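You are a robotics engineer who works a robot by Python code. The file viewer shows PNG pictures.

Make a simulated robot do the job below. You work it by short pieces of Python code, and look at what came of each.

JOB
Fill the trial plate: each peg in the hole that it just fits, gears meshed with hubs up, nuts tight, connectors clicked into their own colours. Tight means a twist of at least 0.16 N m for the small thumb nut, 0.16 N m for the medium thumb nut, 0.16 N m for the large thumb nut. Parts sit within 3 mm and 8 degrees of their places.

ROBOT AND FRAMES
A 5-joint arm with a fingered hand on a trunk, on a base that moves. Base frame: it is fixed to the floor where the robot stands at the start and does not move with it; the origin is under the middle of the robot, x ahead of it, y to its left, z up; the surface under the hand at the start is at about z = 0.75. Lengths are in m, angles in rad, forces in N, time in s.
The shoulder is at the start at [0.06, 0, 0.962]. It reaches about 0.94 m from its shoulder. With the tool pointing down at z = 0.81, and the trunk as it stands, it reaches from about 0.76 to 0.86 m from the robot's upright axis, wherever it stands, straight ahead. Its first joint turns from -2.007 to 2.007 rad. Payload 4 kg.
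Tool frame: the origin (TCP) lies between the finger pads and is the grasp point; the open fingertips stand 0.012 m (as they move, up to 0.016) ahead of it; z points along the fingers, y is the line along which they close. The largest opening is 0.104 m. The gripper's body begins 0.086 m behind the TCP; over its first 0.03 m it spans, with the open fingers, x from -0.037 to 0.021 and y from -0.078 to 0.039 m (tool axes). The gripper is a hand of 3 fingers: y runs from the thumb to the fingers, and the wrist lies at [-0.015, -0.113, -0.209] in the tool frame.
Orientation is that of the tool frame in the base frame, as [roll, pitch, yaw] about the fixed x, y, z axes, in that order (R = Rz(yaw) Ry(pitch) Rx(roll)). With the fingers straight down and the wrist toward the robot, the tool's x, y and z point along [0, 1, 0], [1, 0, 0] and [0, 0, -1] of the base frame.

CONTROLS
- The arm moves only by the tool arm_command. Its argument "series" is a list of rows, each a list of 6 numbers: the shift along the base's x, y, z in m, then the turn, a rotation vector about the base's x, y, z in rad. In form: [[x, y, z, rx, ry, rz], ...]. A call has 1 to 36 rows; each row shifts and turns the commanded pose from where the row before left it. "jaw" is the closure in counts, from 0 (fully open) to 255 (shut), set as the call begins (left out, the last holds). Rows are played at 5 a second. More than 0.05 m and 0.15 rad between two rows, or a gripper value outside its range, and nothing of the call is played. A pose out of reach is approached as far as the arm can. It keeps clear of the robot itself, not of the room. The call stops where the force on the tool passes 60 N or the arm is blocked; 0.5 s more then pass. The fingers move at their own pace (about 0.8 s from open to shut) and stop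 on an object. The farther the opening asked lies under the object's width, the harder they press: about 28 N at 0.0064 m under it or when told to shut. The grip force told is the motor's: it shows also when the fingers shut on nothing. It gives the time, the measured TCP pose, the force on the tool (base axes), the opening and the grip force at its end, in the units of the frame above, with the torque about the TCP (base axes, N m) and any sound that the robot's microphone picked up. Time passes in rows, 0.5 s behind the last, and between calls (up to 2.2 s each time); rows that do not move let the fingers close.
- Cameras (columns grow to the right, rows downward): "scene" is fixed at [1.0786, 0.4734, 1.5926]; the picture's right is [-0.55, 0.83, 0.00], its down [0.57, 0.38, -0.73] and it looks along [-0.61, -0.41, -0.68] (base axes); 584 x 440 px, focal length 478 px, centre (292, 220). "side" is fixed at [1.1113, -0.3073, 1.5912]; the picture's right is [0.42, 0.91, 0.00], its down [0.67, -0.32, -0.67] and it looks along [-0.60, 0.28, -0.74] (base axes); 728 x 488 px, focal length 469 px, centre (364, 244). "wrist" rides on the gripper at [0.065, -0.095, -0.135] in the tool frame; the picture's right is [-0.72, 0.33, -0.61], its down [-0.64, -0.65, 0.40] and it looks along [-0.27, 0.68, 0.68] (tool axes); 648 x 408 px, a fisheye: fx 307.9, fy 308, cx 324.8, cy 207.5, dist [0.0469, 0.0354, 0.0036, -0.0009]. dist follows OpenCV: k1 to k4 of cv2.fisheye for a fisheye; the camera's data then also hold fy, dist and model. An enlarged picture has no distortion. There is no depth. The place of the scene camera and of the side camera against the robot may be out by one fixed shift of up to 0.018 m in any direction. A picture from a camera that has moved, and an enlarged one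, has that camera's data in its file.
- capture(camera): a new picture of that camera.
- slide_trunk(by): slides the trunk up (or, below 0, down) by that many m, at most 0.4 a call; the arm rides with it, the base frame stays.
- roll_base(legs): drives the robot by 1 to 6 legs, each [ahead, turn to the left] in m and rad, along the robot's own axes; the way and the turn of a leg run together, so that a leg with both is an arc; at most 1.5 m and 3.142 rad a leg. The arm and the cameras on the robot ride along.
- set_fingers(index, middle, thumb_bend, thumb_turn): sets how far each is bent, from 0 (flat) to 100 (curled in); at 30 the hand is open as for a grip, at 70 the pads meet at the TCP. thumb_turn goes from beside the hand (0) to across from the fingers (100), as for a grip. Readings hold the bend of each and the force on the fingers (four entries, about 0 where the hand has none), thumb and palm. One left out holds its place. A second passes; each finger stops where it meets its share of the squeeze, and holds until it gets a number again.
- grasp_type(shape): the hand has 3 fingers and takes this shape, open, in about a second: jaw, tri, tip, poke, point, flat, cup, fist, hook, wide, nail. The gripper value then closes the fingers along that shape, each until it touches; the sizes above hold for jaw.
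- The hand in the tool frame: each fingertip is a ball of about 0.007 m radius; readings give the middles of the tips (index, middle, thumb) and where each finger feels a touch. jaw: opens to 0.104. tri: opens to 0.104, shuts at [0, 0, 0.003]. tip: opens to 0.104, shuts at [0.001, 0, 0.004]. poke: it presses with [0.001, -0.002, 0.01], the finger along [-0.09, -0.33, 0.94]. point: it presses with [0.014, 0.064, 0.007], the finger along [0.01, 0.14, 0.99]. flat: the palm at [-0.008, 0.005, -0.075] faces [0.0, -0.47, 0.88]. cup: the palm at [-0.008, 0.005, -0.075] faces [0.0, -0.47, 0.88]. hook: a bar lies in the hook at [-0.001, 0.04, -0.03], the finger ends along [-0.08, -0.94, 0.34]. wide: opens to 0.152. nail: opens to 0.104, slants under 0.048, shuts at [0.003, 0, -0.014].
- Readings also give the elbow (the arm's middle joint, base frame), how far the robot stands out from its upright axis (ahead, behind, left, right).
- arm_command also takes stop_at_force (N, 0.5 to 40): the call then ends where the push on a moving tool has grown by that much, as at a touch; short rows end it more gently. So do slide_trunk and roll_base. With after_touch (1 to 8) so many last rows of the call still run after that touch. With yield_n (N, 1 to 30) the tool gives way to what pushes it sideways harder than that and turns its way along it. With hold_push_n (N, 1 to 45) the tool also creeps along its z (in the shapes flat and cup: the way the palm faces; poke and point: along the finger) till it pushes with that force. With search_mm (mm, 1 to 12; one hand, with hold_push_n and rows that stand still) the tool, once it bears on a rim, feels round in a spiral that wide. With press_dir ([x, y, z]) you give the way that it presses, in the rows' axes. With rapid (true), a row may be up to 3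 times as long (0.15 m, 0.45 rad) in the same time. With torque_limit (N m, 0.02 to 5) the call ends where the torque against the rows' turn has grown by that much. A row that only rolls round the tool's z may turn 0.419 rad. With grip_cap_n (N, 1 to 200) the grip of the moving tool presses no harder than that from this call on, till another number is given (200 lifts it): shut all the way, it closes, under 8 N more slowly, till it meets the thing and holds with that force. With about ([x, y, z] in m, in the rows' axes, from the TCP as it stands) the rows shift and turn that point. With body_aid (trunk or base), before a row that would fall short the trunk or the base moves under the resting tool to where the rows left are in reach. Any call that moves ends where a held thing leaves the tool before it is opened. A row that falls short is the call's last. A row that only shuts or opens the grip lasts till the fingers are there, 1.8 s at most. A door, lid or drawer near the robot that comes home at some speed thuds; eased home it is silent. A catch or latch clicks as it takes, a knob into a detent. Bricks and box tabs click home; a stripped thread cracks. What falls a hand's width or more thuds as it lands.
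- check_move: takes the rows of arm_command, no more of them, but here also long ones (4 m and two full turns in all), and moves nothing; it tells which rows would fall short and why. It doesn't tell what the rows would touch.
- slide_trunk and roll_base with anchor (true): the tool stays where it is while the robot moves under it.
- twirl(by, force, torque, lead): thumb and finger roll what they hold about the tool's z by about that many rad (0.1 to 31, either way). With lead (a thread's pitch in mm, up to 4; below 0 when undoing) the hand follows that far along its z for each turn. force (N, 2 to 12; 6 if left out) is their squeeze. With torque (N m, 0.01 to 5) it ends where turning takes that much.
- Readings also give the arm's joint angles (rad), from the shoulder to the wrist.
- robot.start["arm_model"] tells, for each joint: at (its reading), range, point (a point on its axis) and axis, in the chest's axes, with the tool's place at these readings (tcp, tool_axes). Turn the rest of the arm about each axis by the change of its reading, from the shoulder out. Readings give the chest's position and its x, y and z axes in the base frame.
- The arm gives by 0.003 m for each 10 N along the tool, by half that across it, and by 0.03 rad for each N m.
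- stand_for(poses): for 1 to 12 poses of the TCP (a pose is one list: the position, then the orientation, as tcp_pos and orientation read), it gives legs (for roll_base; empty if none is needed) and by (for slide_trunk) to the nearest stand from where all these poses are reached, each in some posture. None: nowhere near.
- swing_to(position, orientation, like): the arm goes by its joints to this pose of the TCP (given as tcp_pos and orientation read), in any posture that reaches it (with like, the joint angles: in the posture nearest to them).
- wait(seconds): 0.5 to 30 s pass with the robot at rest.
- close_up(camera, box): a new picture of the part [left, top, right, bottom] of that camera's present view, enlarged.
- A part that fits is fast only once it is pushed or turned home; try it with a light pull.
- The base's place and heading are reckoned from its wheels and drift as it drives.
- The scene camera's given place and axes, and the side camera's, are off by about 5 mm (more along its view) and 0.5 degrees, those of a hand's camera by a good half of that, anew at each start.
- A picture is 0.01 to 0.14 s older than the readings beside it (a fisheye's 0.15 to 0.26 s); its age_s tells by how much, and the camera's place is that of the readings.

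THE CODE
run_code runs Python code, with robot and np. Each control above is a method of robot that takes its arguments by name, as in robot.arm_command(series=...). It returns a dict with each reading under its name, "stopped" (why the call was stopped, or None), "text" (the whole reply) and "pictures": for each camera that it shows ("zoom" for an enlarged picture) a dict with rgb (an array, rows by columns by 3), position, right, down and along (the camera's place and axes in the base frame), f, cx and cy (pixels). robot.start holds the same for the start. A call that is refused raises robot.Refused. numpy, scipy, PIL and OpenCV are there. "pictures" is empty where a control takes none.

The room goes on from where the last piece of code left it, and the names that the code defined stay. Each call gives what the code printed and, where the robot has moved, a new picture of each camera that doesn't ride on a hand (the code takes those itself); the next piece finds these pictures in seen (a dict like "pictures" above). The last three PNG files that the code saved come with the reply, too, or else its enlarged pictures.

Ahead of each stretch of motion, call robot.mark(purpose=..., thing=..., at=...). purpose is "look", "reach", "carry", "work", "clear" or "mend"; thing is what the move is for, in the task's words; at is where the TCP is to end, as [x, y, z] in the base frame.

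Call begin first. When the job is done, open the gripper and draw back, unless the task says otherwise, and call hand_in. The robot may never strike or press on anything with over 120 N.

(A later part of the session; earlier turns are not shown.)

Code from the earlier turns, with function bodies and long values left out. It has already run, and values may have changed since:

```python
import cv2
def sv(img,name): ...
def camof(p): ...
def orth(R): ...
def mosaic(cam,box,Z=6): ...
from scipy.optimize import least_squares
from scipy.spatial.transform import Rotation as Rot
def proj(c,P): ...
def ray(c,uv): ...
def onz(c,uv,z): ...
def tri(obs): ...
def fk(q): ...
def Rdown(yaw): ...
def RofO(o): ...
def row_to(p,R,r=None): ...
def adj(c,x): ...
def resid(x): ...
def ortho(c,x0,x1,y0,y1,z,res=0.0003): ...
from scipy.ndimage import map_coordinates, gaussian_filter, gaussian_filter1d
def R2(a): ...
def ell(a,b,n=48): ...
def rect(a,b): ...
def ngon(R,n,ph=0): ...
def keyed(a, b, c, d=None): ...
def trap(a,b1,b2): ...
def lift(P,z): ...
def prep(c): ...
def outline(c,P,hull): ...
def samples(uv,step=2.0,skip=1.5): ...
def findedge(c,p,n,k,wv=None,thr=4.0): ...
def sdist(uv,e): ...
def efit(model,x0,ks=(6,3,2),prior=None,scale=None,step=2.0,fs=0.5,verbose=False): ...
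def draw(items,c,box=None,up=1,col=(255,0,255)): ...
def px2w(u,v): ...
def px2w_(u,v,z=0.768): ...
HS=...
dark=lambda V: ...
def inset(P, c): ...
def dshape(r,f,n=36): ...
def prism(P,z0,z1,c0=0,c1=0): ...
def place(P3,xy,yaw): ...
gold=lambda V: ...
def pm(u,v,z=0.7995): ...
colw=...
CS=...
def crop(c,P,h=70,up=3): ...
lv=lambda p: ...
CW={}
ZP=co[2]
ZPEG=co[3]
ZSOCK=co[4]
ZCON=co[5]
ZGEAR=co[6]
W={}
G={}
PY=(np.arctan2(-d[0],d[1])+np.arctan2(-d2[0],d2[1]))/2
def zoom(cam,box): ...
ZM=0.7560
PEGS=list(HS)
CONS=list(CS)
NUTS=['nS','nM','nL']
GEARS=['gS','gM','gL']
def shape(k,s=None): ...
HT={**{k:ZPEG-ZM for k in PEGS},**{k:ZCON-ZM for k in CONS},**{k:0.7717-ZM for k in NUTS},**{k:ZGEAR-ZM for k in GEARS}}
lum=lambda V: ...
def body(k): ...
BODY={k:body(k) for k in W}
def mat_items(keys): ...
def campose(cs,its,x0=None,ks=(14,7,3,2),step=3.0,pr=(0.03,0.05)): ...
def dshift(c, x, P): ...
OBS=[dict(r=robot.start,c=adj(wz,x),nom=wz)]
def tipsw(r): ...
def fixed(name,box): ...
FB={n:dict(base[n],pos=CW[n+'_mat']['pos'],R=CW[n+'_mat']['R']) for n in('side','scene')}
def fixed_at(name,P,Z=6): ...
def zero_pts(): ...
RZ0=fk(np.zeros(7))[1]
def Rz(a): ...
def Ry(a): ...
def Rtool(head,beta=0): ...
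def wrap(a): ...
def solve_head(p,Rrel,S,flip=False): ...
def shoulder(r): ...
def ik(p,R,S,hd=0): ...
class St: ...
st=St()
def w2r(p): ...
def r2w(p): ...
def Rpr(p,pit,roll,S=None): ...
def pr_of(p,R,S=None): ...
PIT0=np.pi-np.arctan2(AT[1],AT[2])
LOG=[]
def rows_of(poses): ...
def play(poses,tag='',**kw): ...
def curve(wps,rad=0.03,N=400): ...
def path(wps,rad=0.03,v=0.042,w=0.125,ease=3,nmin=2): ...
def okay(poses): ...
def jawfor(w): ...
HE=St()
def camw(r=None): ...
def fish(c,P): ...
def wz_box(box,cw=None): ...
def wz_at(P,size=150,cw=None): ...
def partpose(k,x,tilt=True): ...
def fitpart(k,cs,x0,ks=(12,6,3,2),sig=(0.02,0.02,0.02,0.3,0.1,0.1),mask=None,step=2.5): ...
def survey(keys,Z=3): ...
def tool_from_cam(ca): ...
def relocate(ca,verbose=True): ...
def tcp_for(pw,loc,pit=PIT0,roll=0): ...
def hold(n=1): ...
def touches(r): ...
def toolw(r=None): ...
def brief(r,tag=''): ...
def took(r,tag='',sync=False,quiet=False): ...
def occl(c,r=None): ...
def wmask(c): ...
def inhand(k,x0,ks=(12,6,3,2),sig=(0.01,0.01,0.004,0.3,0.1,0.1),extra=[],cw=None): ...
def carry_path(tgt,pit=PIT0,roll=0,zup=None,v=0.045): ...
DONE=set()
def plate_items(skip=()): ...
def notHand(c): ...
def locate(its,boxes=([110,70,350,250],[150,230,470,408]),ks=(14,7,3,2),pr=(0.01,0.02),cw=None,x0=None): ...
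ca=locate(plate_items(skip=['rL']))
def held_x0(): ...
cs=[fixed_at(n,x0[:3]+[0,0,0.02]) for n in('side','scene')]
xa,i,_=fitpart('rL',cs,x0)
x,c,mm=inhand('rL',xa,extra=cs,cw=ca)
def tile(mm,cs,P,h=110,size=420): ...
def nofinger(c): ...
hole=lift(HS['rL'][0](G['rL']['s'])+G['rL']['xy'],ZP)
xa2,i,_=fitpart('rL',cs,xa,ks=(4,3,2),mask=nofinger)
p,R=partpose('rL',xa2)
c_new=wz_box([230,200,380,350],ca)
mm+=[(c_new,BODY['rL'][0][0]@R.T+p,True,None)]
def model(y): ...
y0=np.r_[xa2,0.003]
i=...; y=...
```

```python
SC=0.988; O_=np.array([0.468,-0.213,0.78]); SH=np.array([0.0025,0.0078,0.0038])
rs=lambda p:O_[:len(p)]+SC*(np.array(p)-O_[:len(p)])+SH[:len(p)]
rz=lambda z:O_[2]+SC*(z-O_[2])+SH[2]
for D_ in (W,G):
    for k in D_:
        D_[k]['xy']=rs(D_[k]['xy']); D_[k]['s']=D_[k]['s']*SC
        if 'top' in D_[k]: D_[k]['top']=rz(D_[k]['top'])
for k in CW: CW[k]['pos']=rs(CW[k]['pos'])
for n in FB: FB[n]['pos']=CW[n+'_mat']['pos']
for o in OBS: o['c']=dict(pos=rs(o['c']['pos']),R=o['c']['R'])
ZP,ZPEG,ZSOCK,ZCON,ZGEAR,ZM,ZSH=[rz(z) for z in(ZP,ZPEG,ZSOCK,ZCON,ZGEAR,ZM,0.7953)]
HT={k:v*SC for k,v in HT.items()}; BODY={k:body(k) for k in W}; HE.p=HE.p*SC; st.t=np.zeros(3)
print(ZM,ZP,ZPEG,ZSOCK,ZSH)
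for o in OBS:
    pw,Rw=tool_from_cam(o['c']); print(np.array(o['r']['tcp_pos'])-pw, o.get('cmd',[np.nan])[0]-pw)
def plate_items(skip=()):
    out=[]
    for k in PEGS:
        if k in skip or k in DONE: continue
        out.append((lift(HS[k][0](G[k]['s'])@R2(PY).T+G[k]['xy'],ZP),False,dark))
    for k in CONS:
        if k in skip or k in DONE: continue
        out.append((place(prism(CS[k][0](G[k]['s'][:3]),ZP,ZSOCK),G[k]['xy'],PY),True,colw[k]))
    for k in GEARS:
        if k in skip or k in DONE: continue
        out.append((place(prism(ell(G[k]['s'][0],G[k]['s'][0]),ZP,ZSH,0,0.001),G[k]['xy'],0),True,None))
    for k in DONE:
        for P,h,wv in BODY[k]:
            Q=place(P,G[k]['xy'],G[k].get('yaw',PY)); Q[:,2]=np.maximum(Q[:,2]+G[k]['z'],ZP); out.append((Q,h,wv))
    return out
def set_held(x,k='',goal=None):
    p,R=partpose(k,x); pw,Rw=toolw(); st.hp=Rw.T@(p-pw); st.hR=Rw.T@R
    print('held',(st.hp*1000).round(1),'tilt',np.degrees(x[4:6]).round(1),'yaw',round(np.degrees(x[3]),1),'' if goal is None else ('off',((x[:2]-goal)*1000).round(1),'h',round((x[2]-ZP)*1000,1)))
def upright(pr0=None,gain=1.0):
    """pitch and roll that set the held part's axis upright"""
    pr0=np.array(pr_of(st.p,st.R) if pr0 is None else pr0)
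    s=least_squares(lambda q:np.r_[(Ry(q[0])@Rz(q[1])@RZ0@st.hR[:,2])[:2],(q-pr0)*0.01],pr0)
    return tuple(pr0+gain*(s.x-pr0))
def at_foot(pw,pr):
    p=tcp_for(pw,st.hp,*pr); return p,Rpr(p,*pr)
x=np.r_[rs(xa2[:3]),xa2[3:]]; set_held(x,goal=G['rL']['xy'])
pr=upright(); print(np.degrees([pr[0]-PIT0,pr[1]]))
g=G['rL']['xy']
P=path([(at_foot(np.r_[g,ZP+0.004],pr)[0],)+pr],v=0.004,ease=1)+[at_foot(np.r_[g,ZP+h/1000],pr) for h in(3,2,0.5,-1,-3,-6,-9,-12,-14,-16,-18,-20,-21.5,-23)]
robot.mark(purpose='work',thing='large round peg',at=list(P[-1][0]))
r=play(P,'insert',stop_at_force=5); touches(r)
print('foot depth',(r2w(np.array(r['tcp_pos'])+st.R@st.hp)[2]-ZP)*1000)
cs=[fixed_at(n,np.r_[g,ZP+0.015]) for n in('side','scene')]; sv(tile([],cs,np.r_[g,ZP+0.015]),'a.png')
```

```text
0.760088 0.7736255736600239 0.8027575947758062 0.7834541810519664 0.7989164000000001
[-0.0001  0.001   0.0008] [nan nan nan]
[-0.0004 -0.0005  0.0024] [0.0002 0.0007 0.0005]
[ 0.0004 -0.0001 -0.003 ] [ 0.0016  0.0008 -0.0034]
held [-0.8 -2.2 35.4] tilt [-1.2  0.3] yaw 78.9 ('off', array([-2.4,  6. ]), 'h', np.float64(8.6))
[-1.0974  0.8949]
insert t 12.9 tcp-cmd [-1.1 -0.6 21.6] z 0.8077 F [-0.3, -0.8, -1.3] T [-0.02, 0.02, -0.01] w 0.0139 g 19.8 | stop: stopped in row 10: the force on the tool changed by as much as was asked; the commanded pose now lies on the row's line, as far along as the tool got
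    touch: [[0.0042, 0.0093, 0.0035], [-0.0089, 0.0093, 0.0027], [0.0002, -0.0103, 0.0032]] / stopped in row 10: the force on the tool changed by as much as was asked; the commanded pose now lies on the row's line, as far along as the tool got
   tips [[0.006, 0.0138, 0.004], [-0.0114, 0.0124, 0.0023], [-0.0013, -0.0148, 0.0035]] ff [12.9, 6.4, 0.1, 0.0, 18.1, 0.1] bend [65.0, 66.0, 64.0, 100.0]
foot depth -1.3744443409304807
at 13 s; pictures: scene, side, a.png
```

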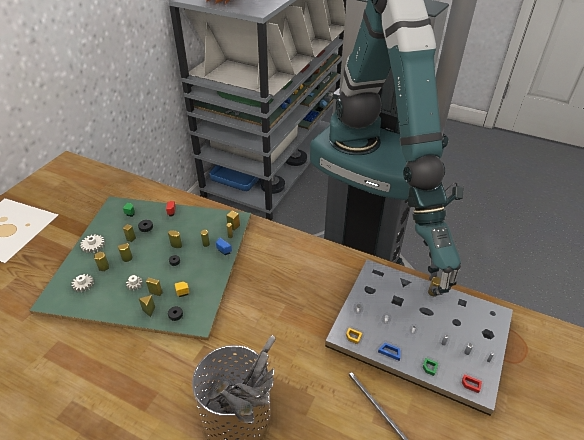

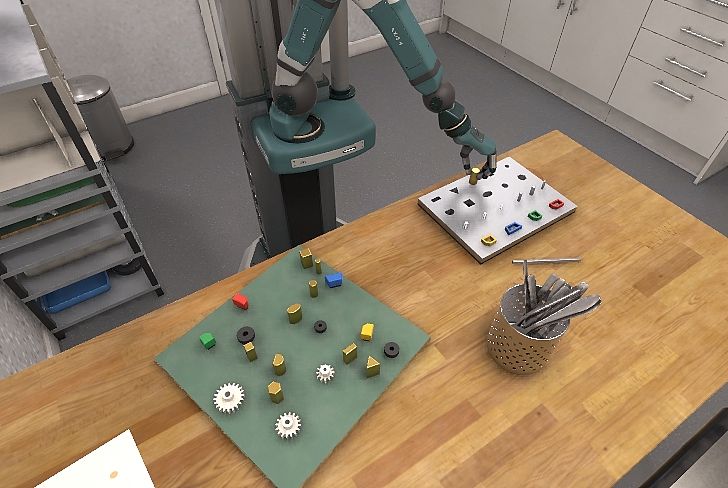

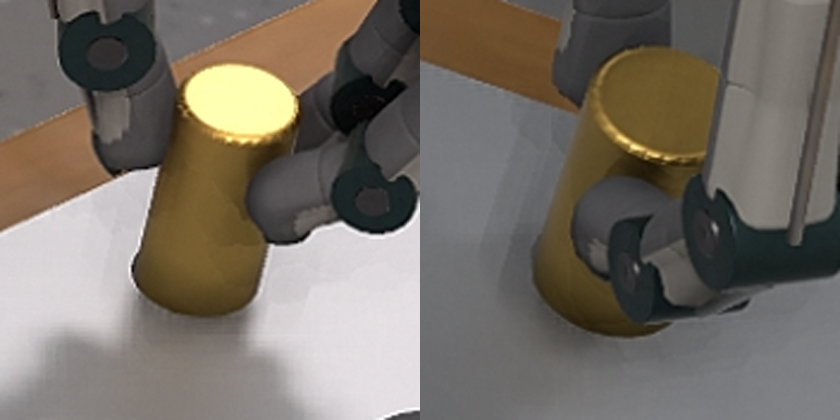

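```python
def onpath(poses,p0,R0,pm):
    best=None; A=[(p0,R0)]+list(poses)
    for (a,Ra),(b,Rb) in zip(A[:-1],A[1:]):
        d=b-a; t=np.clip((pm-a)@d/max(d@d,1e-12),0,1); q=a+t*d; e=np.linalg.norm(q-pm)
        if best is None or e<best[0]: best=(e,q,Rot.from_rotvec(t*Rot.from_matrix(Rb@Ra.T).as_rotvec()).as_matrix()@Ra)
    return best[1],best[2]
st.p,st.R=onpath(P[1:],*P[0],np.array(st.r['tcp_pos']))
def play(poses,tag='',**kw):
    rows=rows_of(poses); p0,R0=st.p,st.R; r=robot.arm_command(series=rows,**kw)
    st.p,st.R=np.array(poses[-1][0]),poses[-1][1]
    if r['stopped']: st.p,st.R=onpath(poses,p0,R0,np.array(r['tcp_pos']))
    st.r=r; LOG.append((tag,{k:v for k,v in r.items() if k!='pictures'},st.p.copy(),st.R.copy())); brief(r,tag)
    return r
def above(c):
    return None
def fitheld(k,cs,x0,ks=(5,3,2),sig=(0.005,0.005,0.005,0.2,0.06,0.06),clip=False):
    x0=np.array(x0,float); sig=np.array(sig,float).copy()
    if k in('rS','rM','rL')+tuple(NUTS+GEARS): sig[3]=1e-3
    def model(x):
        p,R=partpose(k,x); out=[]
        for c in cs:
            for P,h,wv in BODY[k]:
                Q=P@R.T+p
                if clip: Q[:,2]=np.maximum(Q[:,2],ZSOCK if k in CONS else ZP)
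                out.append((c,Q,h,wv,own(c,k)))
        return out
    x,i=efit(model,x0,ks=ks,step=2,scale=[1e-3]*3+[.03]*3,prior=lambda x:(x-x0)/sig)
    print('fit',round(i['med'],2),round(i['inl'],2),i['n'],end=' ')
    return x,i,model(x)
def own(c,k):
    """keep outline points whose inner side has the part's colour"""
    if k in NUTS+GEARS: return occl(c) if c['name']=='wrist' else None
    fn={'red':lambda V:V[:,0]-V[:,1]>25,'green':lambda V:V[:,1]-V[:,0]>20,'blue':lambda V:V[:,2]-V[:,0]>25}.get(k,lambda V:V[:,0]-V[:,2]>14)
    def m(p,n):
        sm=prep(c); q=p-n*4-0.5
        return fn(np.stack([map_coordinates(sm[i],[q[:,1],q[:,0]],order=1,mode='nearest') for i in range(3)],-1))
    return m
x,i,mm=fitheld('rL',cs,held_x0()); set_held(x,goal=g)
hole=lift(HS['rL'][0](G['rL']['s'])+g,ZP); sv(tile(mm+[(q,hole,False,None) for q in cs],cs,np.r_[g,ZP+0.015]),'a.png')
```

```text
fit 0.21 0.92 212 held [-0.7 -2.1 35.8] tilt [-0.6  1.7] yaw 77.4 ('off', array([-0. ,  0.2]), 'h', np.float64(-1.8))
at 13 s; pictures: a.png
```

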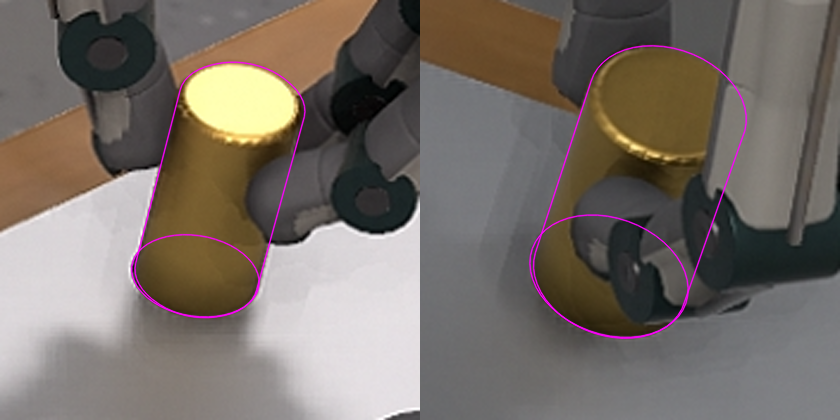

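```python
def press(n=10,search=3,rows=2,tag='press',down=True):
    kw=dict(hold_push_n=n)
    if search: kw['search_mm']=search
    if down: kw['press_dir']=[0,0,-1]
    z0=st.p[2]; r=robot.arm_command(series=[[0]*6]*rows,**kw); st.r=r; brief(r,tag)
    LOG.append((tag,{k:v for k,v in r.items() if k!='pictures'},st.p.copy(),st.R.copy()))
    pr=pr_of(st.p,st.R); st.p=np.array(r['tcp_pos']); st.R=Rpr(st.p,*pr)
    print('   foot at',round((r2w(st.p+st.R@st.hp)[2]-ZP)*1000,1))
    return r
r=press(10,3); touches(r)
cs=[fixed_at(n,np.r_[g,ZP+0.015]) for n in('side','scene')]; sv(tile([],cs,np.r_[g,ZP+0.015],size=330),'a.png')
```

```text
press t 30.8 tcp-cmd [ -2.4   0.6 -16.9] z 0.7908 F [-0.1, -2.2, 6.6] T [-0.06, 0.01, 0.02] w 0.0148 g 20.2 | stop: None
    mean force: [-0.74, -0.06, 4.03] / touch: [[0.0048, 0.0091, 0.0031], [-0.0092, 0.0098, 0.0023], [-0.0009, -0.0099, 0.003]] / the tool went since the first touch: [-0.0015, 0.0007, -0.0009]
   foot at -18.7
   tips [[0.0072, 0.0125, 0.0031], [-0.0119, 0.0134, 0.0034], [-0.0002, -0.0144, 0.0035]] ff [12.1, 7.4, 0.0, 0.0, 18.5, 0.0] bend [67.0, 66.0, 64.0, 100.0]
at 31 s; pictures: scene, side, a.png
```

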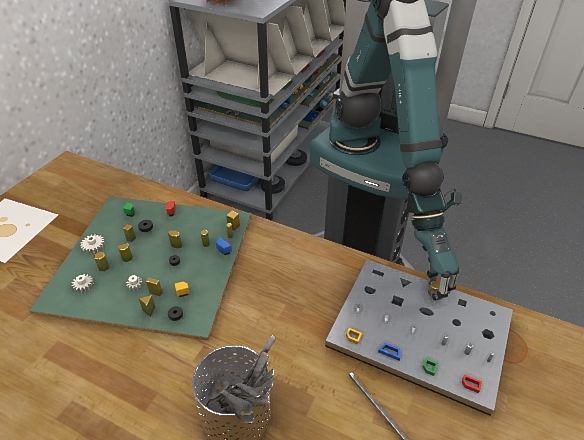

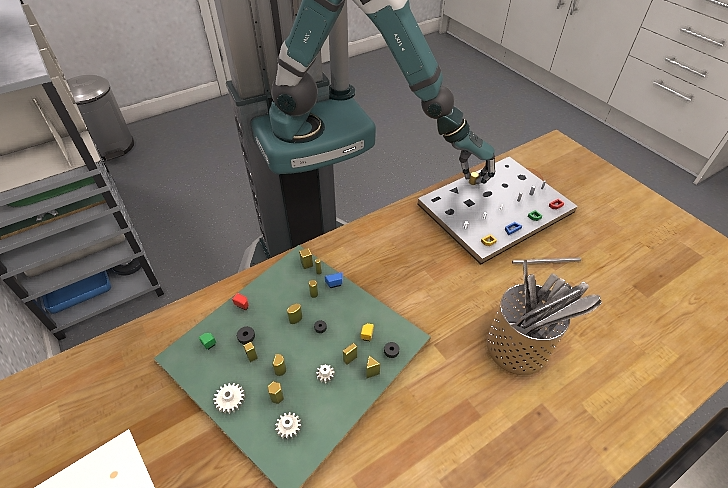

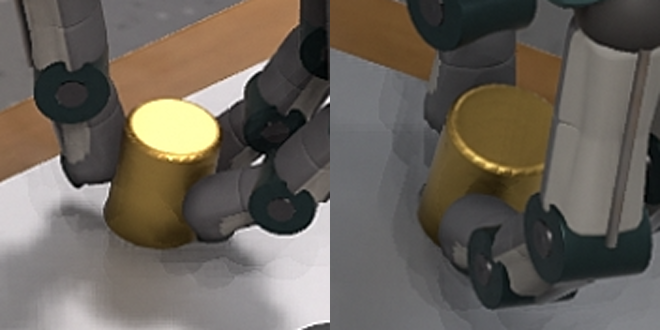

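```python
NT={'gS':12,'gM':16,'gL':20}; RP={k:n*0.00125 for k,n in NT.items()}
def polar(c,xy,z,rs_,n=720):
    t=np.arange(n)*2*np.pi/n; P=np.stack([xy[0]+np.outer(rs_,np.cos(t)),xy[1]+np.outer(rs_,np.sin(t)),np.full((len(rs_),n),z)],-1)
    uv=proj(c,P)-0.5; return t,map_coordinates(c['img'].mean(-1),[uv[...,1],uv[...,0]],order=1,mode='nearest')
def phase(k,c,xy,z,sector=None):
    t,V=polar(c,xy,z,RP[k]+np.array([-0.0005,0.0003,0.001])); v=V.mean(0); top=np.percentile(v,92); v=np.clip(v,0.8*top,top)
    w=np.ones_like(t) if sector is None else (np.abs(wrap(t-sector[0]))<sector[1])*np.cos(wrap(t-sector[0])/sector[1]*np.pi/2)
    v=v-(v*w).sum()/w.sum(); F=(w*v*np.exp(1j*NT[k]*t)).sum()
    return np.angle(F)/NT[k],abs(F)/w.sum()
cm=dict(CW['side_mat']); cm2=dict(CW['scene_mat']); ims=[]
for k in GEARS:
    for h in(0.008,0.009,0.010,0.011,0.012):
        a=phase(k,cm,W[k]['xy'],ZM+h); b=phase(k,cm2,W[k]['xy'],ZM+h); print(k,h,np.degrees([a[0],b[0]]).round(1),round(a[1],1),round(b[1],1))
    x,y=W[k]['xy']; ims.append(ortho(cm,x-0.032,x+0.032,y-0.032,y+0.032,ZM+0.010,0.00016)[:400,:400])
sv(np.hstack(ims),'a.png')
```

```text
gS 0.008 [6.9 0.5] 4.9 0.8
gS 0.009 [7.5 6.7] 8.4 2.2
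gS 0.01 [7.4 7.5] 10.7 3.8
gS 0.011 [7.3 6.6] 10.8 4.0
gS 0.012 [7.3 6.8] 9.8 2.1
gM 0.008 [-3.9 -7.3] 9.3 0.7
gM 0.009 [-3.8 -4.6] 10.8 4.6
gM 0.01 [-3.8 -3.9] 11.4 8.9
gM 0.011 [-3.8 -3.7] 11.3 8.7
gM 0.012 [-3.8 -3.7] 10.5 4.1
gL 0.008 [1.5 1.6] 9.0 1.7
gL 0.009 [1.5 1.6] 11.2 7.3
gL 0.01 [1.5 1.5] 12.0 10.1
gL 0.011 [1.5 1.5] 11.5 7.4
gL 0.012 [1.5 0.9] 9.8 2.0
at 31 s; pictures: a.png
```

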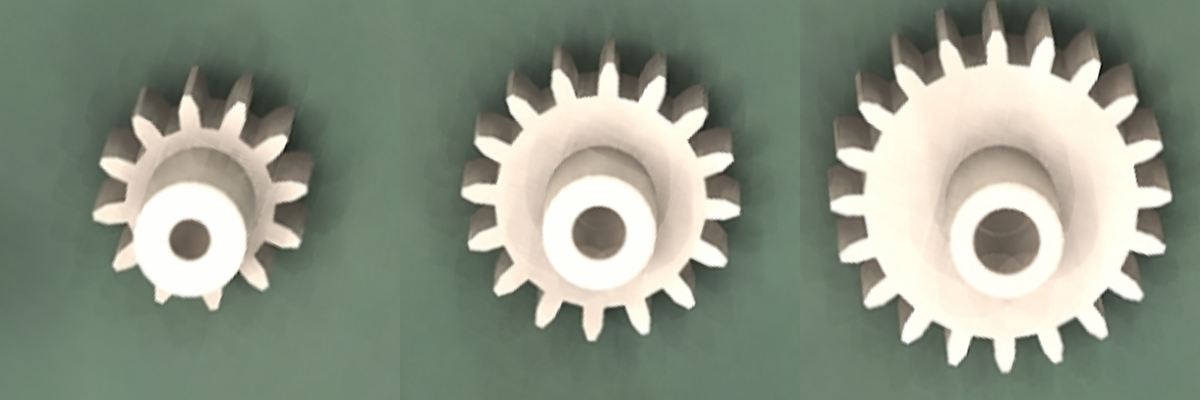

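```python
PH={'gS':np.radians(7.4),'gM':np.radians(-3.8),'gL':np.radians(1.5)}
PITCH=np.pi*0.0025
def head_at(xy,S=None,pit=PIT0,roll=0):
    R=Rpr(np.r_[xy,0.8],pit,roll,S); return np.arctan2(R[1,1],R[0,1])
def mesh_err(k,ph,phL):
    d=G[k]['xy']-G['gL']['xy']; th=np.arctan2(d[1],d[0])
    e=RP['gL']*(phL-th)+RP[k]*(ph-th-np.pi)-PITCH/2
    return (e+PITCH/2)%PITCH-PITCH/2
dl={k:head_at(G[k]['xy'])-head_at(W[k]['xy']) for k in GEARS}; print({k:round(np.degrees(v),1) for k,v in dl.items()})
for k in('gM','gS'): print(k,mesh_err(k,PH[k]+dl[k],PH['gL']+dl['gL'])*1000)
sv(np.zeros((8,8,3),np.uint8),'a.png')
```

```text
{'gS': np.float64(68.1), 'gM': np.float64(67.4), 'gL': np.float64(79.5)}
gM 0.37666951961625067
gS -1.436770261465008
at 31 s; pictures: a.png
```

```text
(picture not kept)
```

```python
def path(wps,rad=0.03,v=0.042,w=0.125,ease=3,nmin=2,soft=True):
    at,L=curve([(st.p,)+pr_of(st.p,st.R)]+list(wps),rad)
    us=np.linspace(0,1,200); P=[at(u) for u in us]
    c=np.array([max(np.linalg.norm(b[0]-a[0])/v,Rot.from_matrix(b[1]@a[1].T).magnitude()/w) for a,b in zip(P[:-1],P[1:])]); c=np.r_[0,np.cumsum(c+1e-9)]
    n=nmin
    while True:
        k=np.arange(n)+0.5; sp=np.minimum(1,np.minimum(k/ease+0.05,((n-k)/(ease+0.5))**1.5+0.02 if soft else (n-k)/ease+0.08))
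        if sp.sum()>=c[-1]: break
        n+=1
    return [at(np.interp(x,c,us)) for x in np.cumsum(sp)/sp.sum()*c[-1]]
def press(n=10,search=0,rows=5,tag='press',down=True,**kw):
    kw['hold_push_n']=n
    if search: kw['search_mm']=search
    if down: kw['press_dir']=[0,0,-1]
    r=robot.arm_command(series=[[0]*6]*rows,**kw); st.r=r; brief(r,tag)
    LOG.append((tag,{k:v for k,v in r.items() if k!='pictures'},st.p.copy(),st.R.copy()))
    st.p=np.array(r['tcp_pos']) if search else np.r_[st.p[:2],r['tcp_pos'][2]]
    print('   foot at',round((r2w(st.p+st.R@st.hp)[2]-ZP)*1000,1))
    return r
def oerr(): return np.degrees(Rot.from_matrix(RofO(st.r['orientation'])@st.R.T).as_rotvec()).round(2)
print(oerr())
NAME={'rL':'large round peg','rM':'medium round peg','rS':'small round peg','sqL':'large square peg','sqS':'small square peg','rect':'rectangular peg','tri':'triangular peg','hex':'hexagonal peg','oval':'oval peg','D':'D-shaped peg','gL':'large gear','gM':'medium gear','gS':'small gear','nL':'large thumb nut','nM':'medium thumb nut','nS':'small thumb nut','red':'red connector','green':'green connector','blue':'blue connector','yellow':'yellow connector'}
GZ={**{k:HT[k]-0.007 for k in PEGS},**{k:0.0225 for k in GEARS},**{k:0.0125 for k in NUTS},**{k:0.0245 for k in CONS}}
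ZHOV=0.828
def reach_path(k,pr=(PIT0,0),loc=(-0.001,0.0,0),zh=ZHOV,zup=0.855,lead=1):
    tgt=tcp_for(np.r_[W[k]['xy'],ZM+GZ[k]],loc,*pr); hv=np.r_[tgt[:2],zh+st.t[2]]; pr0=pr_of(st.p,st.R)
    P=hold(lead)+path([(np.r_[st.p[:2],max(zup,st.p[2])],)+pr0,(np.r_[hv[:2],zup],)+tuple(pr),(hv,)+tuple(pr)],rad=[(0.025,0.06),(0.08,0.02)],v=0.046)
    return P+P[-1:],tgt
ONMAT=set(W)-{'rL'}
def verify(k,depth):
    g=G[k]['xy']; cs=[fixed_at(n,np.r_[g,ZP+0.012]) for n in('side','scene')]
    x,i,mm=fitheld(k,cs,np.r_[g,ZP+depth,G[k].get('yaw',PY),0,0],clip=True,ks=(6,3,2))
    print(k,'off',((x[:2]-g)*1000).round(1),'foot',round((x[2]-ZP)*1000,1),'yaw',round(np.degrees(x[3]-PY),1),'tilt',np.degrees(x[4:]).round(1))
    G[k]['z']=x[2]; DONE.add(k); return tile(mm,cs,np.r_[g,ZP+0.012],size=300)
def look_mat(k,boxes=([60,100,330,370],[150,0,430,220])):
    ca=locate(mat_items([q for q in ONMAT]),boxes=boxes); relocate(ca); OBS.append(dict(r=st.r,c=ca,cmd=(st.p.copy(),st.R.copy())))
    c=wz_at(np.r_[W[k]['xy'],ZM+HT[k]/2],110,ca)
    x,i,mm=fitpart(k,[c],np.r_[W[k]['xy'],ZM,W[k]['yaw'],0,0],ks=(8,4,2),sig=(.01,.01,1e-4,.2,1e-3,1e-3),mask=wmask)
    print('part',((x[:2]-W[k]['xy'])*1000).round(1),round(np.degrees(x[3]-W[k]['yaw']),1),round(i['inl'],2),i['n'])
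    return cv2.resize(draw(mm,c),(300,300),interpolation=cv2.INTER_AREA),x
P,tgt=reach_path('gL'); print(len(P))
if okay(P):
    robot.mark(purpose='reach',thing=NAME['gL'],at=list(tgt))
    r=play(P,'reach',jaw=jawfor(0.036)); print(oerr())
    a=verify('rL',-0.018); b,x=look_mat('gL'); sv(np.hstack([a,b]),'a.png')
```

```text
[0.16 0.04 0.03]
26
reach t 37.0 tcp-cmd [-1.4 -1.4 -3.7] z 0.8243 F [-0.5, 0.9, 0.1] T [0.0, -0.02, 0.01] w 0.0369 g 0.2 | stop: None
[-0.02 -0.03 -0.18]
fit 0.24 0.96 214 rL off [0.4 0.1] foot -16.4 yaw -0.0 tilt [-0.2 -0.9]
locate 0.26 0.96 580 shift [-0.3  0.9  5.7] change [-0.3  0.9  5.7] rot err [ 0.07  0.41 -0.29]
part [0.  0.3] 0.0 0.98 200
at 37 s; pictures: scene, side, a.png
```

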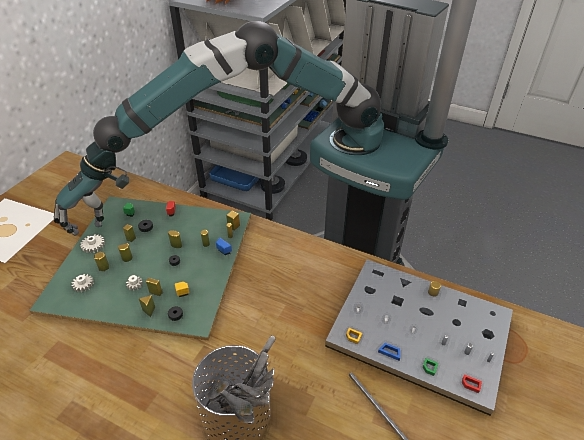

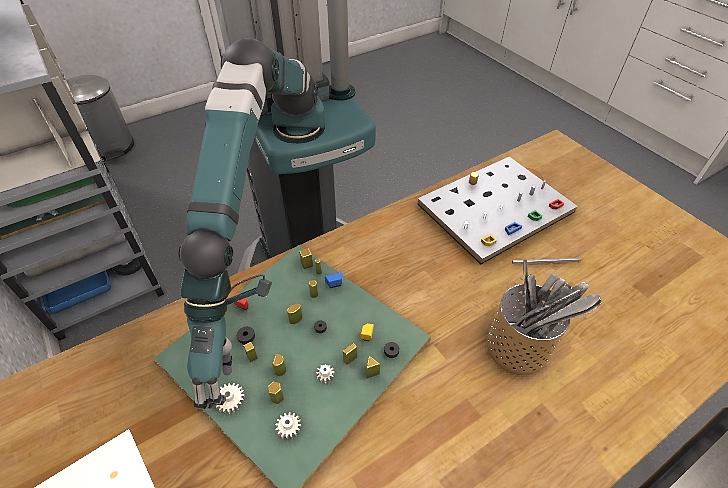

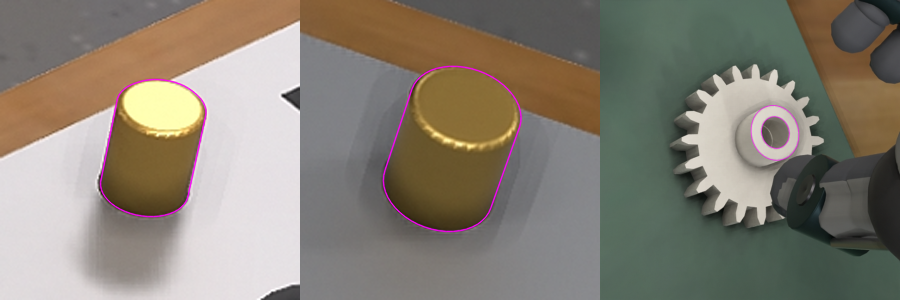

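```python
def resync():
    d=np.array(st.r['tcp_pos'])-st.p; d=np.where(np.abs(d)>0.002,d,0); st.p=st.p+d; return d
st.t=st.t+resync(); G['rL']['z']=ZP-0.0164
def grasp(k,pr=(PIT0,0),loc=(-0.0015,0,0),cap=22,jaw=None,gz=None,rows=3):
    tgt=tcp_for(np.r_[W[k]['xy'],ZM+(gz or GZ[k])],loc,*pr)
    P=path([(np.r_[tgt[:2],st.p[2]-0.006],)+tuple(pr),(tgt,)+tuple(pr)],rad=0.005,v=0.02,ease=2,soft=False)
    robot.mark(purpose='reach',thing=NAME[k],at=list(tgt))
    r=play(P,'down',**({} if jaw is None else dict(jaw=jaw)))
    if np.linalg.norm(r['contact_force'])>6: print('TOUCH before closing'); return None
    r=play(hold(rows),'close',jaw=255,grip_cap_n=cap); touches(r)
    set_held(np.r_[W[k]['xy'],ZM,W[k]['yaw'],0,0]); ONMAT.discard(k)
    return r
def carry(k,h,pr=(PIT0,0),zup=None):
    tgt=tcp_for(np.r_[G[k]['xy'],ZP+h],st.hp,*pr)
    zup=zup or max(w2r([0,0,ZPEG+0.028])[2]+(-st.R@st.hp)[2],tgt[2]+0.025)
    P=carry_path(tgt,*pr,zup=zup); P=P+P[-1:]
    if not okay(P): return None
    robot.mark(purpose='carry',thing=NAME[k],at=list(tgt-[0,0,h]))
    r=play(P,'carry'); touches(r); return r
r=grasp('gL')
c=wz_box([230,200,380,350]); sv(c['img'][::2,::2],'a.png')
```

```text
down t 38.3 tcp-cmd [-1.  -0.2 -0.6] z 0.784 F [-0.6, -0.1, -0.5] T [-0.02, 0.0, 0.0] w 0.0369 g 0.0 | stop: None
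close t 40.6 tcp-cmd [-0.4 -0.6  1. ] z 0.7856 F [-0.1, -0.2, 0.2] T [0.0, 0.02, -0.01] w 0.0118 g 17.6 | stop: None
    mean force: [-0.03, 0.16, 0.03] / touch: [[0.0044, 0.008, 0.0038], [-0.0067, 0.009, 0.0024], [-0.0001, -0.0077, 0.0022]]
   tips [[0.0071, 0.0121, 0.0041], [-0.0117, 0.0115, 0.0031], [-0.0004, -0.011, 0.0018]] ff [9.0, 6.0, 0.0, 0.1, 15.1, 0.0] bend [66.0, 67.0, 66.0, 100.0]
held [-1.5  0.  22.5] tilt [0. 0.] yaw 0.0
at 41 s; pictures: scene, side, a.png
```

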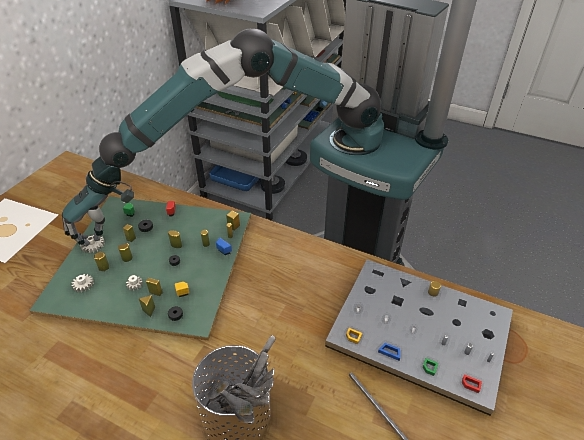

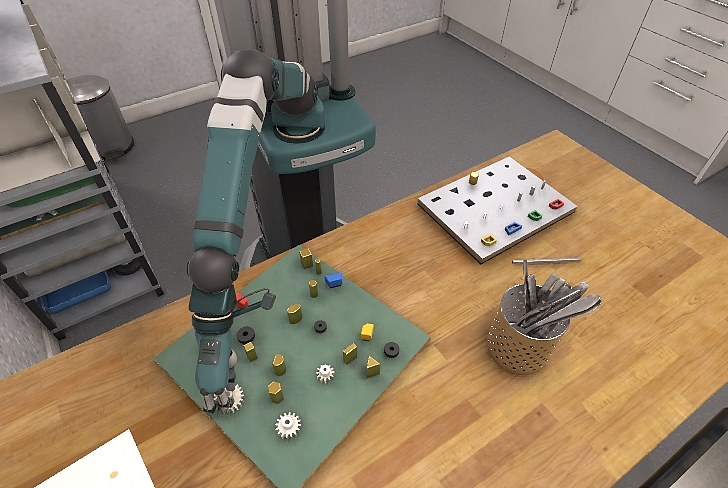

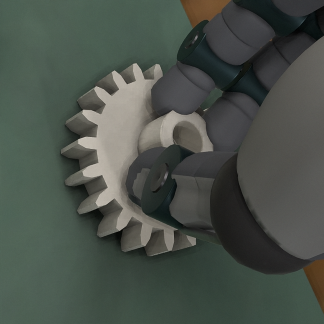

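```python
def curve(wps,rad=0.03):
    X=np.array([np.r_[p,pit,roll] for p,pit,roll in wps]); wv=np.array([1,1,1,0.3,0.3])
    keep=np.r_[True,np.linalg.norm(np.diff(X,axis=0)*wv,axis=1)>1e-5]
    rads=[None]+[rad[i] if isinstance(rad,list) else rad for i in range(len(X)-2)]+[None]
    if keep.sum()>=2: X=X[keep]; rads=[q for q,kk in zip(rads,keep) if kk]
    Ls=np.linalg.norm(np.diff(X,axis=0)*wv,axis=1); pts=[X[0]]
    for i in range(1,len(X)-1):
        ri=rads[i]; ra,rb=ri if np.ndim(ri) else (ri,ri)
        a=X[i]+(X[i-1]-X[i])*min(ra/max(Ls[i-1],1e-9),0.5 if i>1 else 0.95); b=X[i]+(X[i+1]-X[i])*min(rb/max(Ls[i],1e-9),0.5 if i<len(X)-2 else 0.95)
        for t in np.linspace(0,1,25): pts.append((1-t)**2*a+2*t*(1-t)*X[i]+t*t*b)
    pts.append(X[-1]); pts=np.array(pts); s=np.r_[0,np.cumsum(np.linalg.norm(np.diff(pts,axis=0)*wv,axis=1)+1e-12)]
    def at(u):
        x=[np.interp(u*s[-1],s,pts[:,j]) for j in range(5)]; p=np.array(x[:3]); return p,Rpr(p,x[3],x[4])
    return at,s[-1]
OBST=[(np.array([0.735,0.205,0.92]),0.015),(np.array([0.765,0.19,0.885]),0.02),(np.array([0.805,0.175,0.86]),0.075),(np.array([0.805,0.175,0.79]),0.065),(np.array([0.84,0.24,0.91]),0.06)]
HSPH=[((0,0,0.015),0.03),((0,0.03,-0.035),0.03),((0,-0.035,-0.03),0.022),((0,0.015,-0.075),0.04),((-0.01,-0.035,-0.09),0.045),((-0.015,-0.07,-0.15),0.055),((0.065,-0.095,-0.135),0.03),((-0.015,-0.113,-0.209),0.06)]
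def clear(poses):
    return min(np.linalg.norm(r2w(p+R@np.array(c))-o)-a-b for p,R in poses for c,a in HSPH for o,b in OBST)
def okay(poses):
    t=robot.check_move(series=rows_of(poses)[:36])['text'].split('\n')[0]; cl=clear(poses)
    if not t.startswith('every row'): print('CHECK:',t[:500])
    if cl<0.03: print('CUTLERY',cl)
    return t.startswith('every row') and cl>=0.03 and len(poses)<=36
r=carry('gL',ZSH-ZP+0.005)
ca=locate(plate_items(skip=['gL'])); relocate(ca); OBS.append(dict(r=st.r,c=ca,cmd=(st.p.copy(),st.R.copy())))
x0=held_x0(); cs=[wz_box([215,185,385,365],ca)]+[fixed_at(n,x0[:3]+[0,0,0.01]) for n in('side','scene')]
p,R=partpose('gL',x0); sv(tile([(q,P@R.T+p,h,wv) for q in cs for P,h,wv in BODY['gL']],cs,x0[:3]+[0,0,0.005],h=150),'a.png')
```

```text
carry t 46.0 tcp-cmd [ 1.4 -1.2  0.9] z 0.8293 F [0.2, -0.5, -0.2] T [0.03, -0.01, -0.01] w 0.0086 g 22.2 | stop: None
    touch: [[0.0014, 0.0083, 0.0037], [-0.0098, 0.0094, 0.0039], [-0.0024, -0.0061, 0.0028]]
   tips [[0.004, 0.011, 0.0031], [-0.0133, 0.0127, 0.0035], [-0.0033, -0.0108, 0.0028]] ff [17.2, 14.6, 0.0, 0.0, 20.2, 0.1] bend [68.0, 66.0, 67.0, 100.0]
locate 0.17 0.97 551 shift [ 0.4  0.1 -0.2] change [ 0.7 -0.7 -2.1] rot err [-0.59  0.4  -0.37]
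at 46 s; pictures: scene, side, a.png
```

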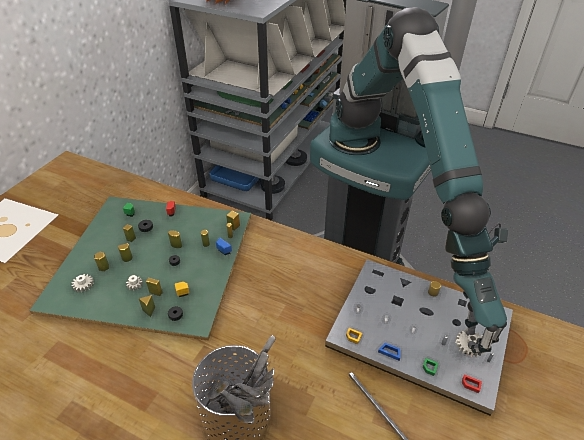

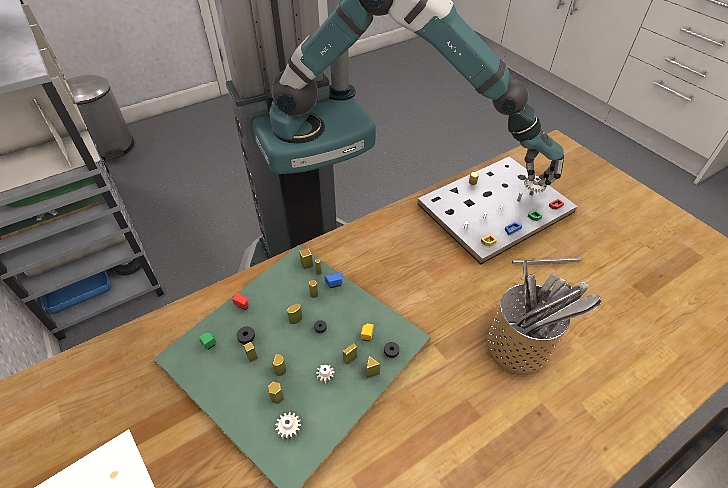

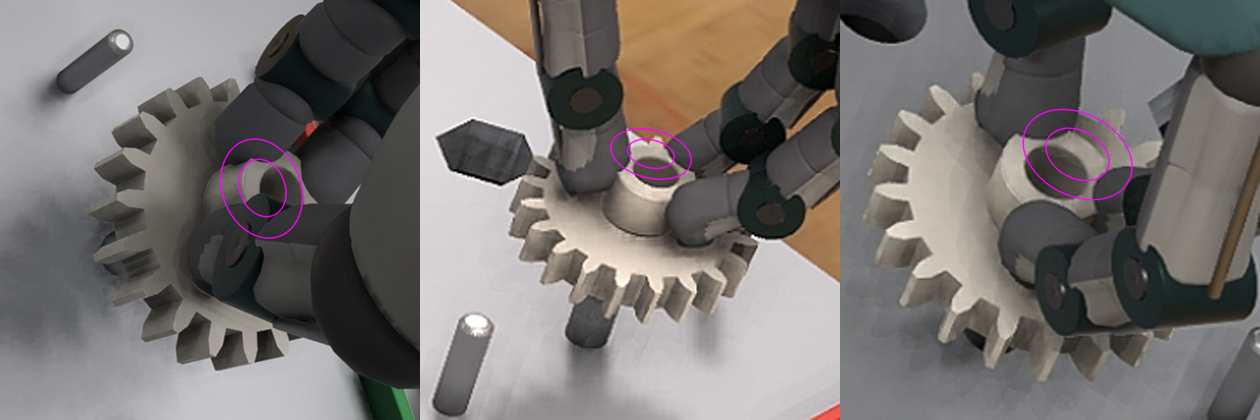

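```python
def gearpoly(k,s):
    rr,rm,rt,wb_,wm,wt=s; out=[]
    for j in range(NT[k]):
        T=np.array([[RP[k]+rr,-wb_/2],[RP[k]+rm,-wm/2],[RP[k]+rt,-wt/2],[RP[k]+rt,wt/2],[RP[k]+rm,wm/2],[RP[k]+rr,wb_/2]])
        out.append(T@R2(2*np.pi*j/NT[k]).T)
    return np.vstack(out)
GS={}
for k in GEARS:
    def model(y): return [(q,place(lift(gearpoly(k,y[:6]*1e-3),ZM+y[6]*1e-3),W[k]['xy']+y[8:10]*1e-3,y[7]),False,lum) for q in (CW['side_mat'],CW['scene_mat'])]
    y0=np.array([-3,0,2.5,3,3,1.2,10.2,PH[k],0,0]); y,i=efit(model,y0,ks=(2,1.5),step=1.0,prior=lambda y:(y-y0)/0.7); GS[k]=y; print(k,y.round(2),i['med'],i['inl'])
gs=np.mean([GS[k][:7] for k in GEARS],0)*1e-3; HF_=gs[6]
for k in GEARS:
    W[k]['yaw']=PH[k]; BODY[k]=body(k)+[(lift(gearpoly(k,gs[:6]),HF_),False,lum)]
def fitgear(k,cs,x0,ks=(5,3,2),sig=(0.005,0.005,0.004,0.2,0.1,0.1)):
    x0=np.array(x0,float); sig=np.array(sig,float)
    def warm(c):
        def m(p,n):
            sm=prep(c); q=p-n*1.5-0.5
            V=np.stack([map_coordinates(sm[i],[q[:,1],q[:,0]],order=1,mode='nearest') for i in range(3)],-1)
            return (V[:,0]-V[:,2]>5)&(V.mean(1)>40)
        return m
    def model(x):
        p,R=partpose(k,x); return [(c,P@R.T+p,h,wv,warm(c)) for c in cs for P,h,wv in BODY[k]]
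    x,i=efit(model,x0,ks=ks,step=2,scale=[1e-3]*3+[.03]*3,prior=lambda x:(x-x0)/sig)
    return x,i,model(x)
# start: bore top by two views, tooth phase by trying
Pb,e=tri([(cs[0],proj(cs[0],x0[:3]+[0,0,HT['gL']])+np.array([16,2])*450/420),(cs[1],proj(cs[1],x0[:3]+[0,0,HT['gL']])+np.array([2,16])*240/420),(cs[2],proj(cs[2],x0[:3]+[0,0,HT['gL']])+np.array([-14,16])*240/420)])
print((Pb-x0[:3])*1000,e)
res=[]
for ph in np.radians([0,4.5,9,13.5]):
    xx=np.r_[Pb-[0,0,HT['gL']],x0[3]+ph,0,0]; x,i,mm=fitgear('gL',cs,xx,ks=(6,4,3,2)); res.append((i['inl']*i['n'],x,mm)); print(x,round(i['inl'],2),i['n'])
_,x,mm=max(res,key=lambda a:a[0]); set_held(x,goal=G['gL']['xy'])
sv(tile(mm,cs,x[:3]+[0,0,0.005],h=150),'a.png')
```

```text
gS [-3.1   0.    2.28  3.37  3.17  1.27 10.43  0.13 -0.08 -0.01] 0.14047164157824416 0.9922480620155039
gM [-3.09  0.03  2.32  3.38  3.17  1.26 10.23 -0.07 -0.07 -0.04] 0.1025999218903563 0.9954669084315503
gL [-3.06  0.02  2.34  3.42  3.17  1.28 10.02  0.03 -0.1  -0.08] 0.11844070201312087 0.9945736434108527
[ 3.7487 -1.1059 21.114 ] [0.6873 0.8039 0.1847]
[0.4748 0.4739 0.805  1.368  0.0001 0.0588] 0.9 999
[0.4748 0.4739 0.805  1.368  0.0001 0.0588] 0.9 1001
[0.4754 0.4742 0.8049 1.5522 0.0184 0.0301] 0.7 342
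[ 0.4749  0.4739  0.805   1.6821 -0.      0.0586] 0.89 996
held [-5.2  1.1 23.6] tilt [0.  3.4] yaw 78.4 ('off', array([ 2.8, -0.9]), 'h', np.float64(31.3))
at 46 s; pictures: a.png
```

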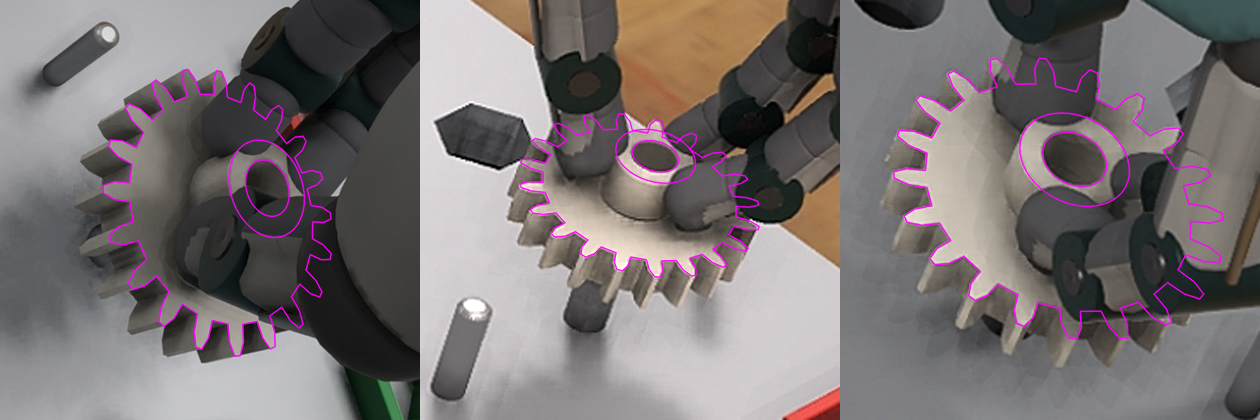

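```python
def align(k,h,pr=None,v=0.004):
    pr=pr or upright(); tgt=at_foot(np.r_[G[k]['xy'],ZP+h],pr)[0]
    print('lean',np.degrees([pr[0]-pr_of(st.p,st.R)[0],pr[1]-pr_of(st.p,st.R)[1]]).round(1),'move',((tgt-st.p)*1000).round(1))
    robot.mark(purpose='work',thing=NAME[k],at=list(tgt-[0,0,h]))
    return play(path([(tgt,)+tuple(pr)],v=v,w=0.04,ease=1,soft=False),'align')
def shots(P,size=300,h=130,wrist=True,mm=[]):
    cs=([wz_box([215,185,385,365])] if wrist else [])+[fixed_at(n,P) for n in('side','scene')]
    return tile(mm,cs,P,h=h,size=size),cs
r=align('gL',ZSH-ZP+0.0015)
r=press(6,rows=11); touches(r)
a,cs=shots(np.r_[G['gL']['xy'],ZP+0.012]); sv(a,'a.png')
```

```text
lean [-2.3 -3.9] move [-4.4  0.5 -4.9]
align t 47.2 tcp-cmd [ 0.7 -0.2  0.5] z 0.824 F [-0.9, -1.2, -0.5] T [-0.01, -0.01, -0.02] w 0.0087 g 22.1 | stop: None
    touch: [[0.0007, 0.0075, 0.0037], [-0.0102, 0.0103, 0.0041], [-0.0033, -0.0063, 0.0032]]
press t 49.7 tcp-cmd [  0.7  -0.  -20.7] z 0.8028 F [3.0, 0.4, -0.1] T [-0.02, -0.06, -0.01] w 0.0095 g 21.7 | stop: None
    mean force: [1.53, 0.19, 0.51] / touch: [[0.0026, 0.0068, 0.0032], [-0.0099, 0.0094, 0.0043], [-0.0032, -0.0068, 0.0025]]
   foot at 6.1
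   tips [[0.0061, 0.0087, 0.0032], [-0.0115, 0.0138, 0.0041], [-0.0015, -0.0103, 0.0012]] ff [13.9, 14.3, 0.0, 0.0, 17.1, 0.0] bend [70.0, 65.0, 67.0, 100.0]
at 50 s; pictures: scene, side, a.png
```

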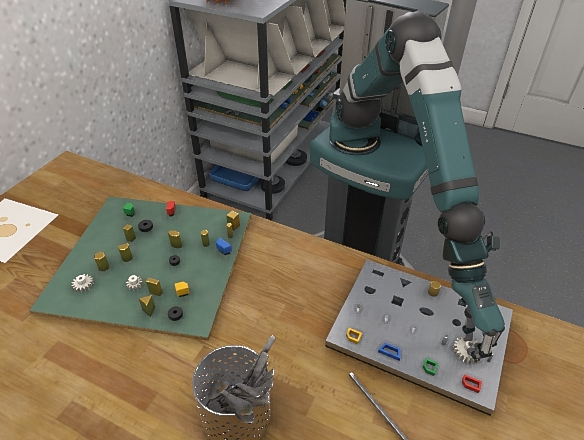

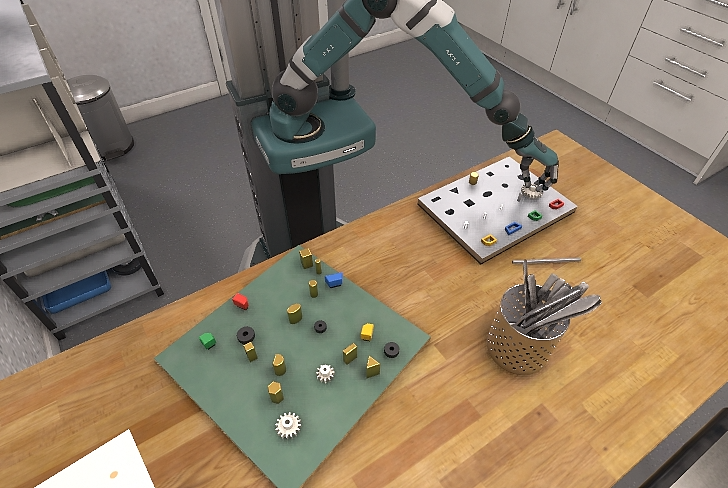

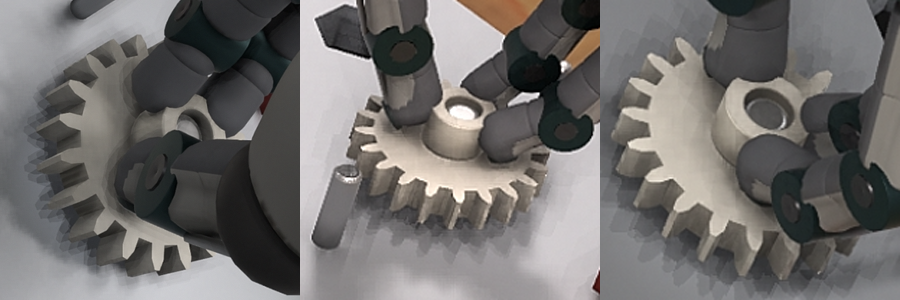

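```python
r=press(6,rows=5)
def verify_gear(k):
    g=G[k]['xy']; cs=[fixed_at(n,np.r_[g,ZP+0.012]) for n in('side','scene')]
    ph,_=phase(k,cs[1],g,ZP+HF_)
    x,i,mm=fitgear(k,cs,np.r_[g,ZP,ph,0,0],ks=(4,3,2))
    print(k,'off',((x[:2]-g)*1000).round(1),'foot',round((x[2]-ZP)*1000,1),'phase',round(np.degrees(x[3]),1),'tilt',np.degrees(x[4:]).round(1),round(i['inl'],2),i['n'])
    G[k]['z']=x[2]; G[k]['yaw']=x[3]; DONE.add(k); return tile(mm,cs,np.r_[g,ZP+0.012],size=300)
if (r2w(st.p+st.R@st.hp)[2]-ZP)<0.002:
    P,tgt=reach_path('gM'); print(len(P))
    if okay(P):
        robot.mark(purpose='reach',thing=NAME['gM'],at=list(tgt))
        r=play(P,'reach',jaw=jawfor(0.032)); print(oerr()); resync()
        a=verify_gear('gL'); b,x=look_mat('gM'); sv(np.hstack([a,b]),'a.png')
        for k in('gM','gS'): print(k,mesh_err(k,PH[k]+dl[k],G['gL']['yaw'])*1000)
```

```text
press t 50.8 tcp-cmd [ 0.7 -0.8 -5. ] z 0.7978 F [3.0, 0.1, 4.4] T [0.02, 0.05, -0.01] w 0.0092 g 22.2 | stop: None
    mean force: [2.02, 0.28, 1.11] / touch: [[0.0023, 0.0073, 0.0035], [-0.0098, 0.0099, 0.0035], [-0.0006, -0.0068, 0.004]]
   foot at 1.1
25
reach t 56.8 tcp-cmd [ 0.1 -1.3 -1.4] z 0.8264 F [0.2, 0.3, 0.5] T [0.0, 0.02, -0.02] w 0.0339 g 0.1 | stop: None
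[ 0.11  0.11 -0.12]
gL off [-0.3 -0.1] foot -0.4 phase -1.9 tilt [0.1 0.3] 0.92 712
locate 0.14 1.0 540 shift [-1.4  0.7  3.8] change [-1.9  0.6  3.9] rot err [ 0.13  0.61 -0.37]
part [ 0.2 -0.3] -0.0 0.97 601
gM 3.453630846608704
gS 1.6401910655274385
at 57 s; pictures: scene, side, a.png
```

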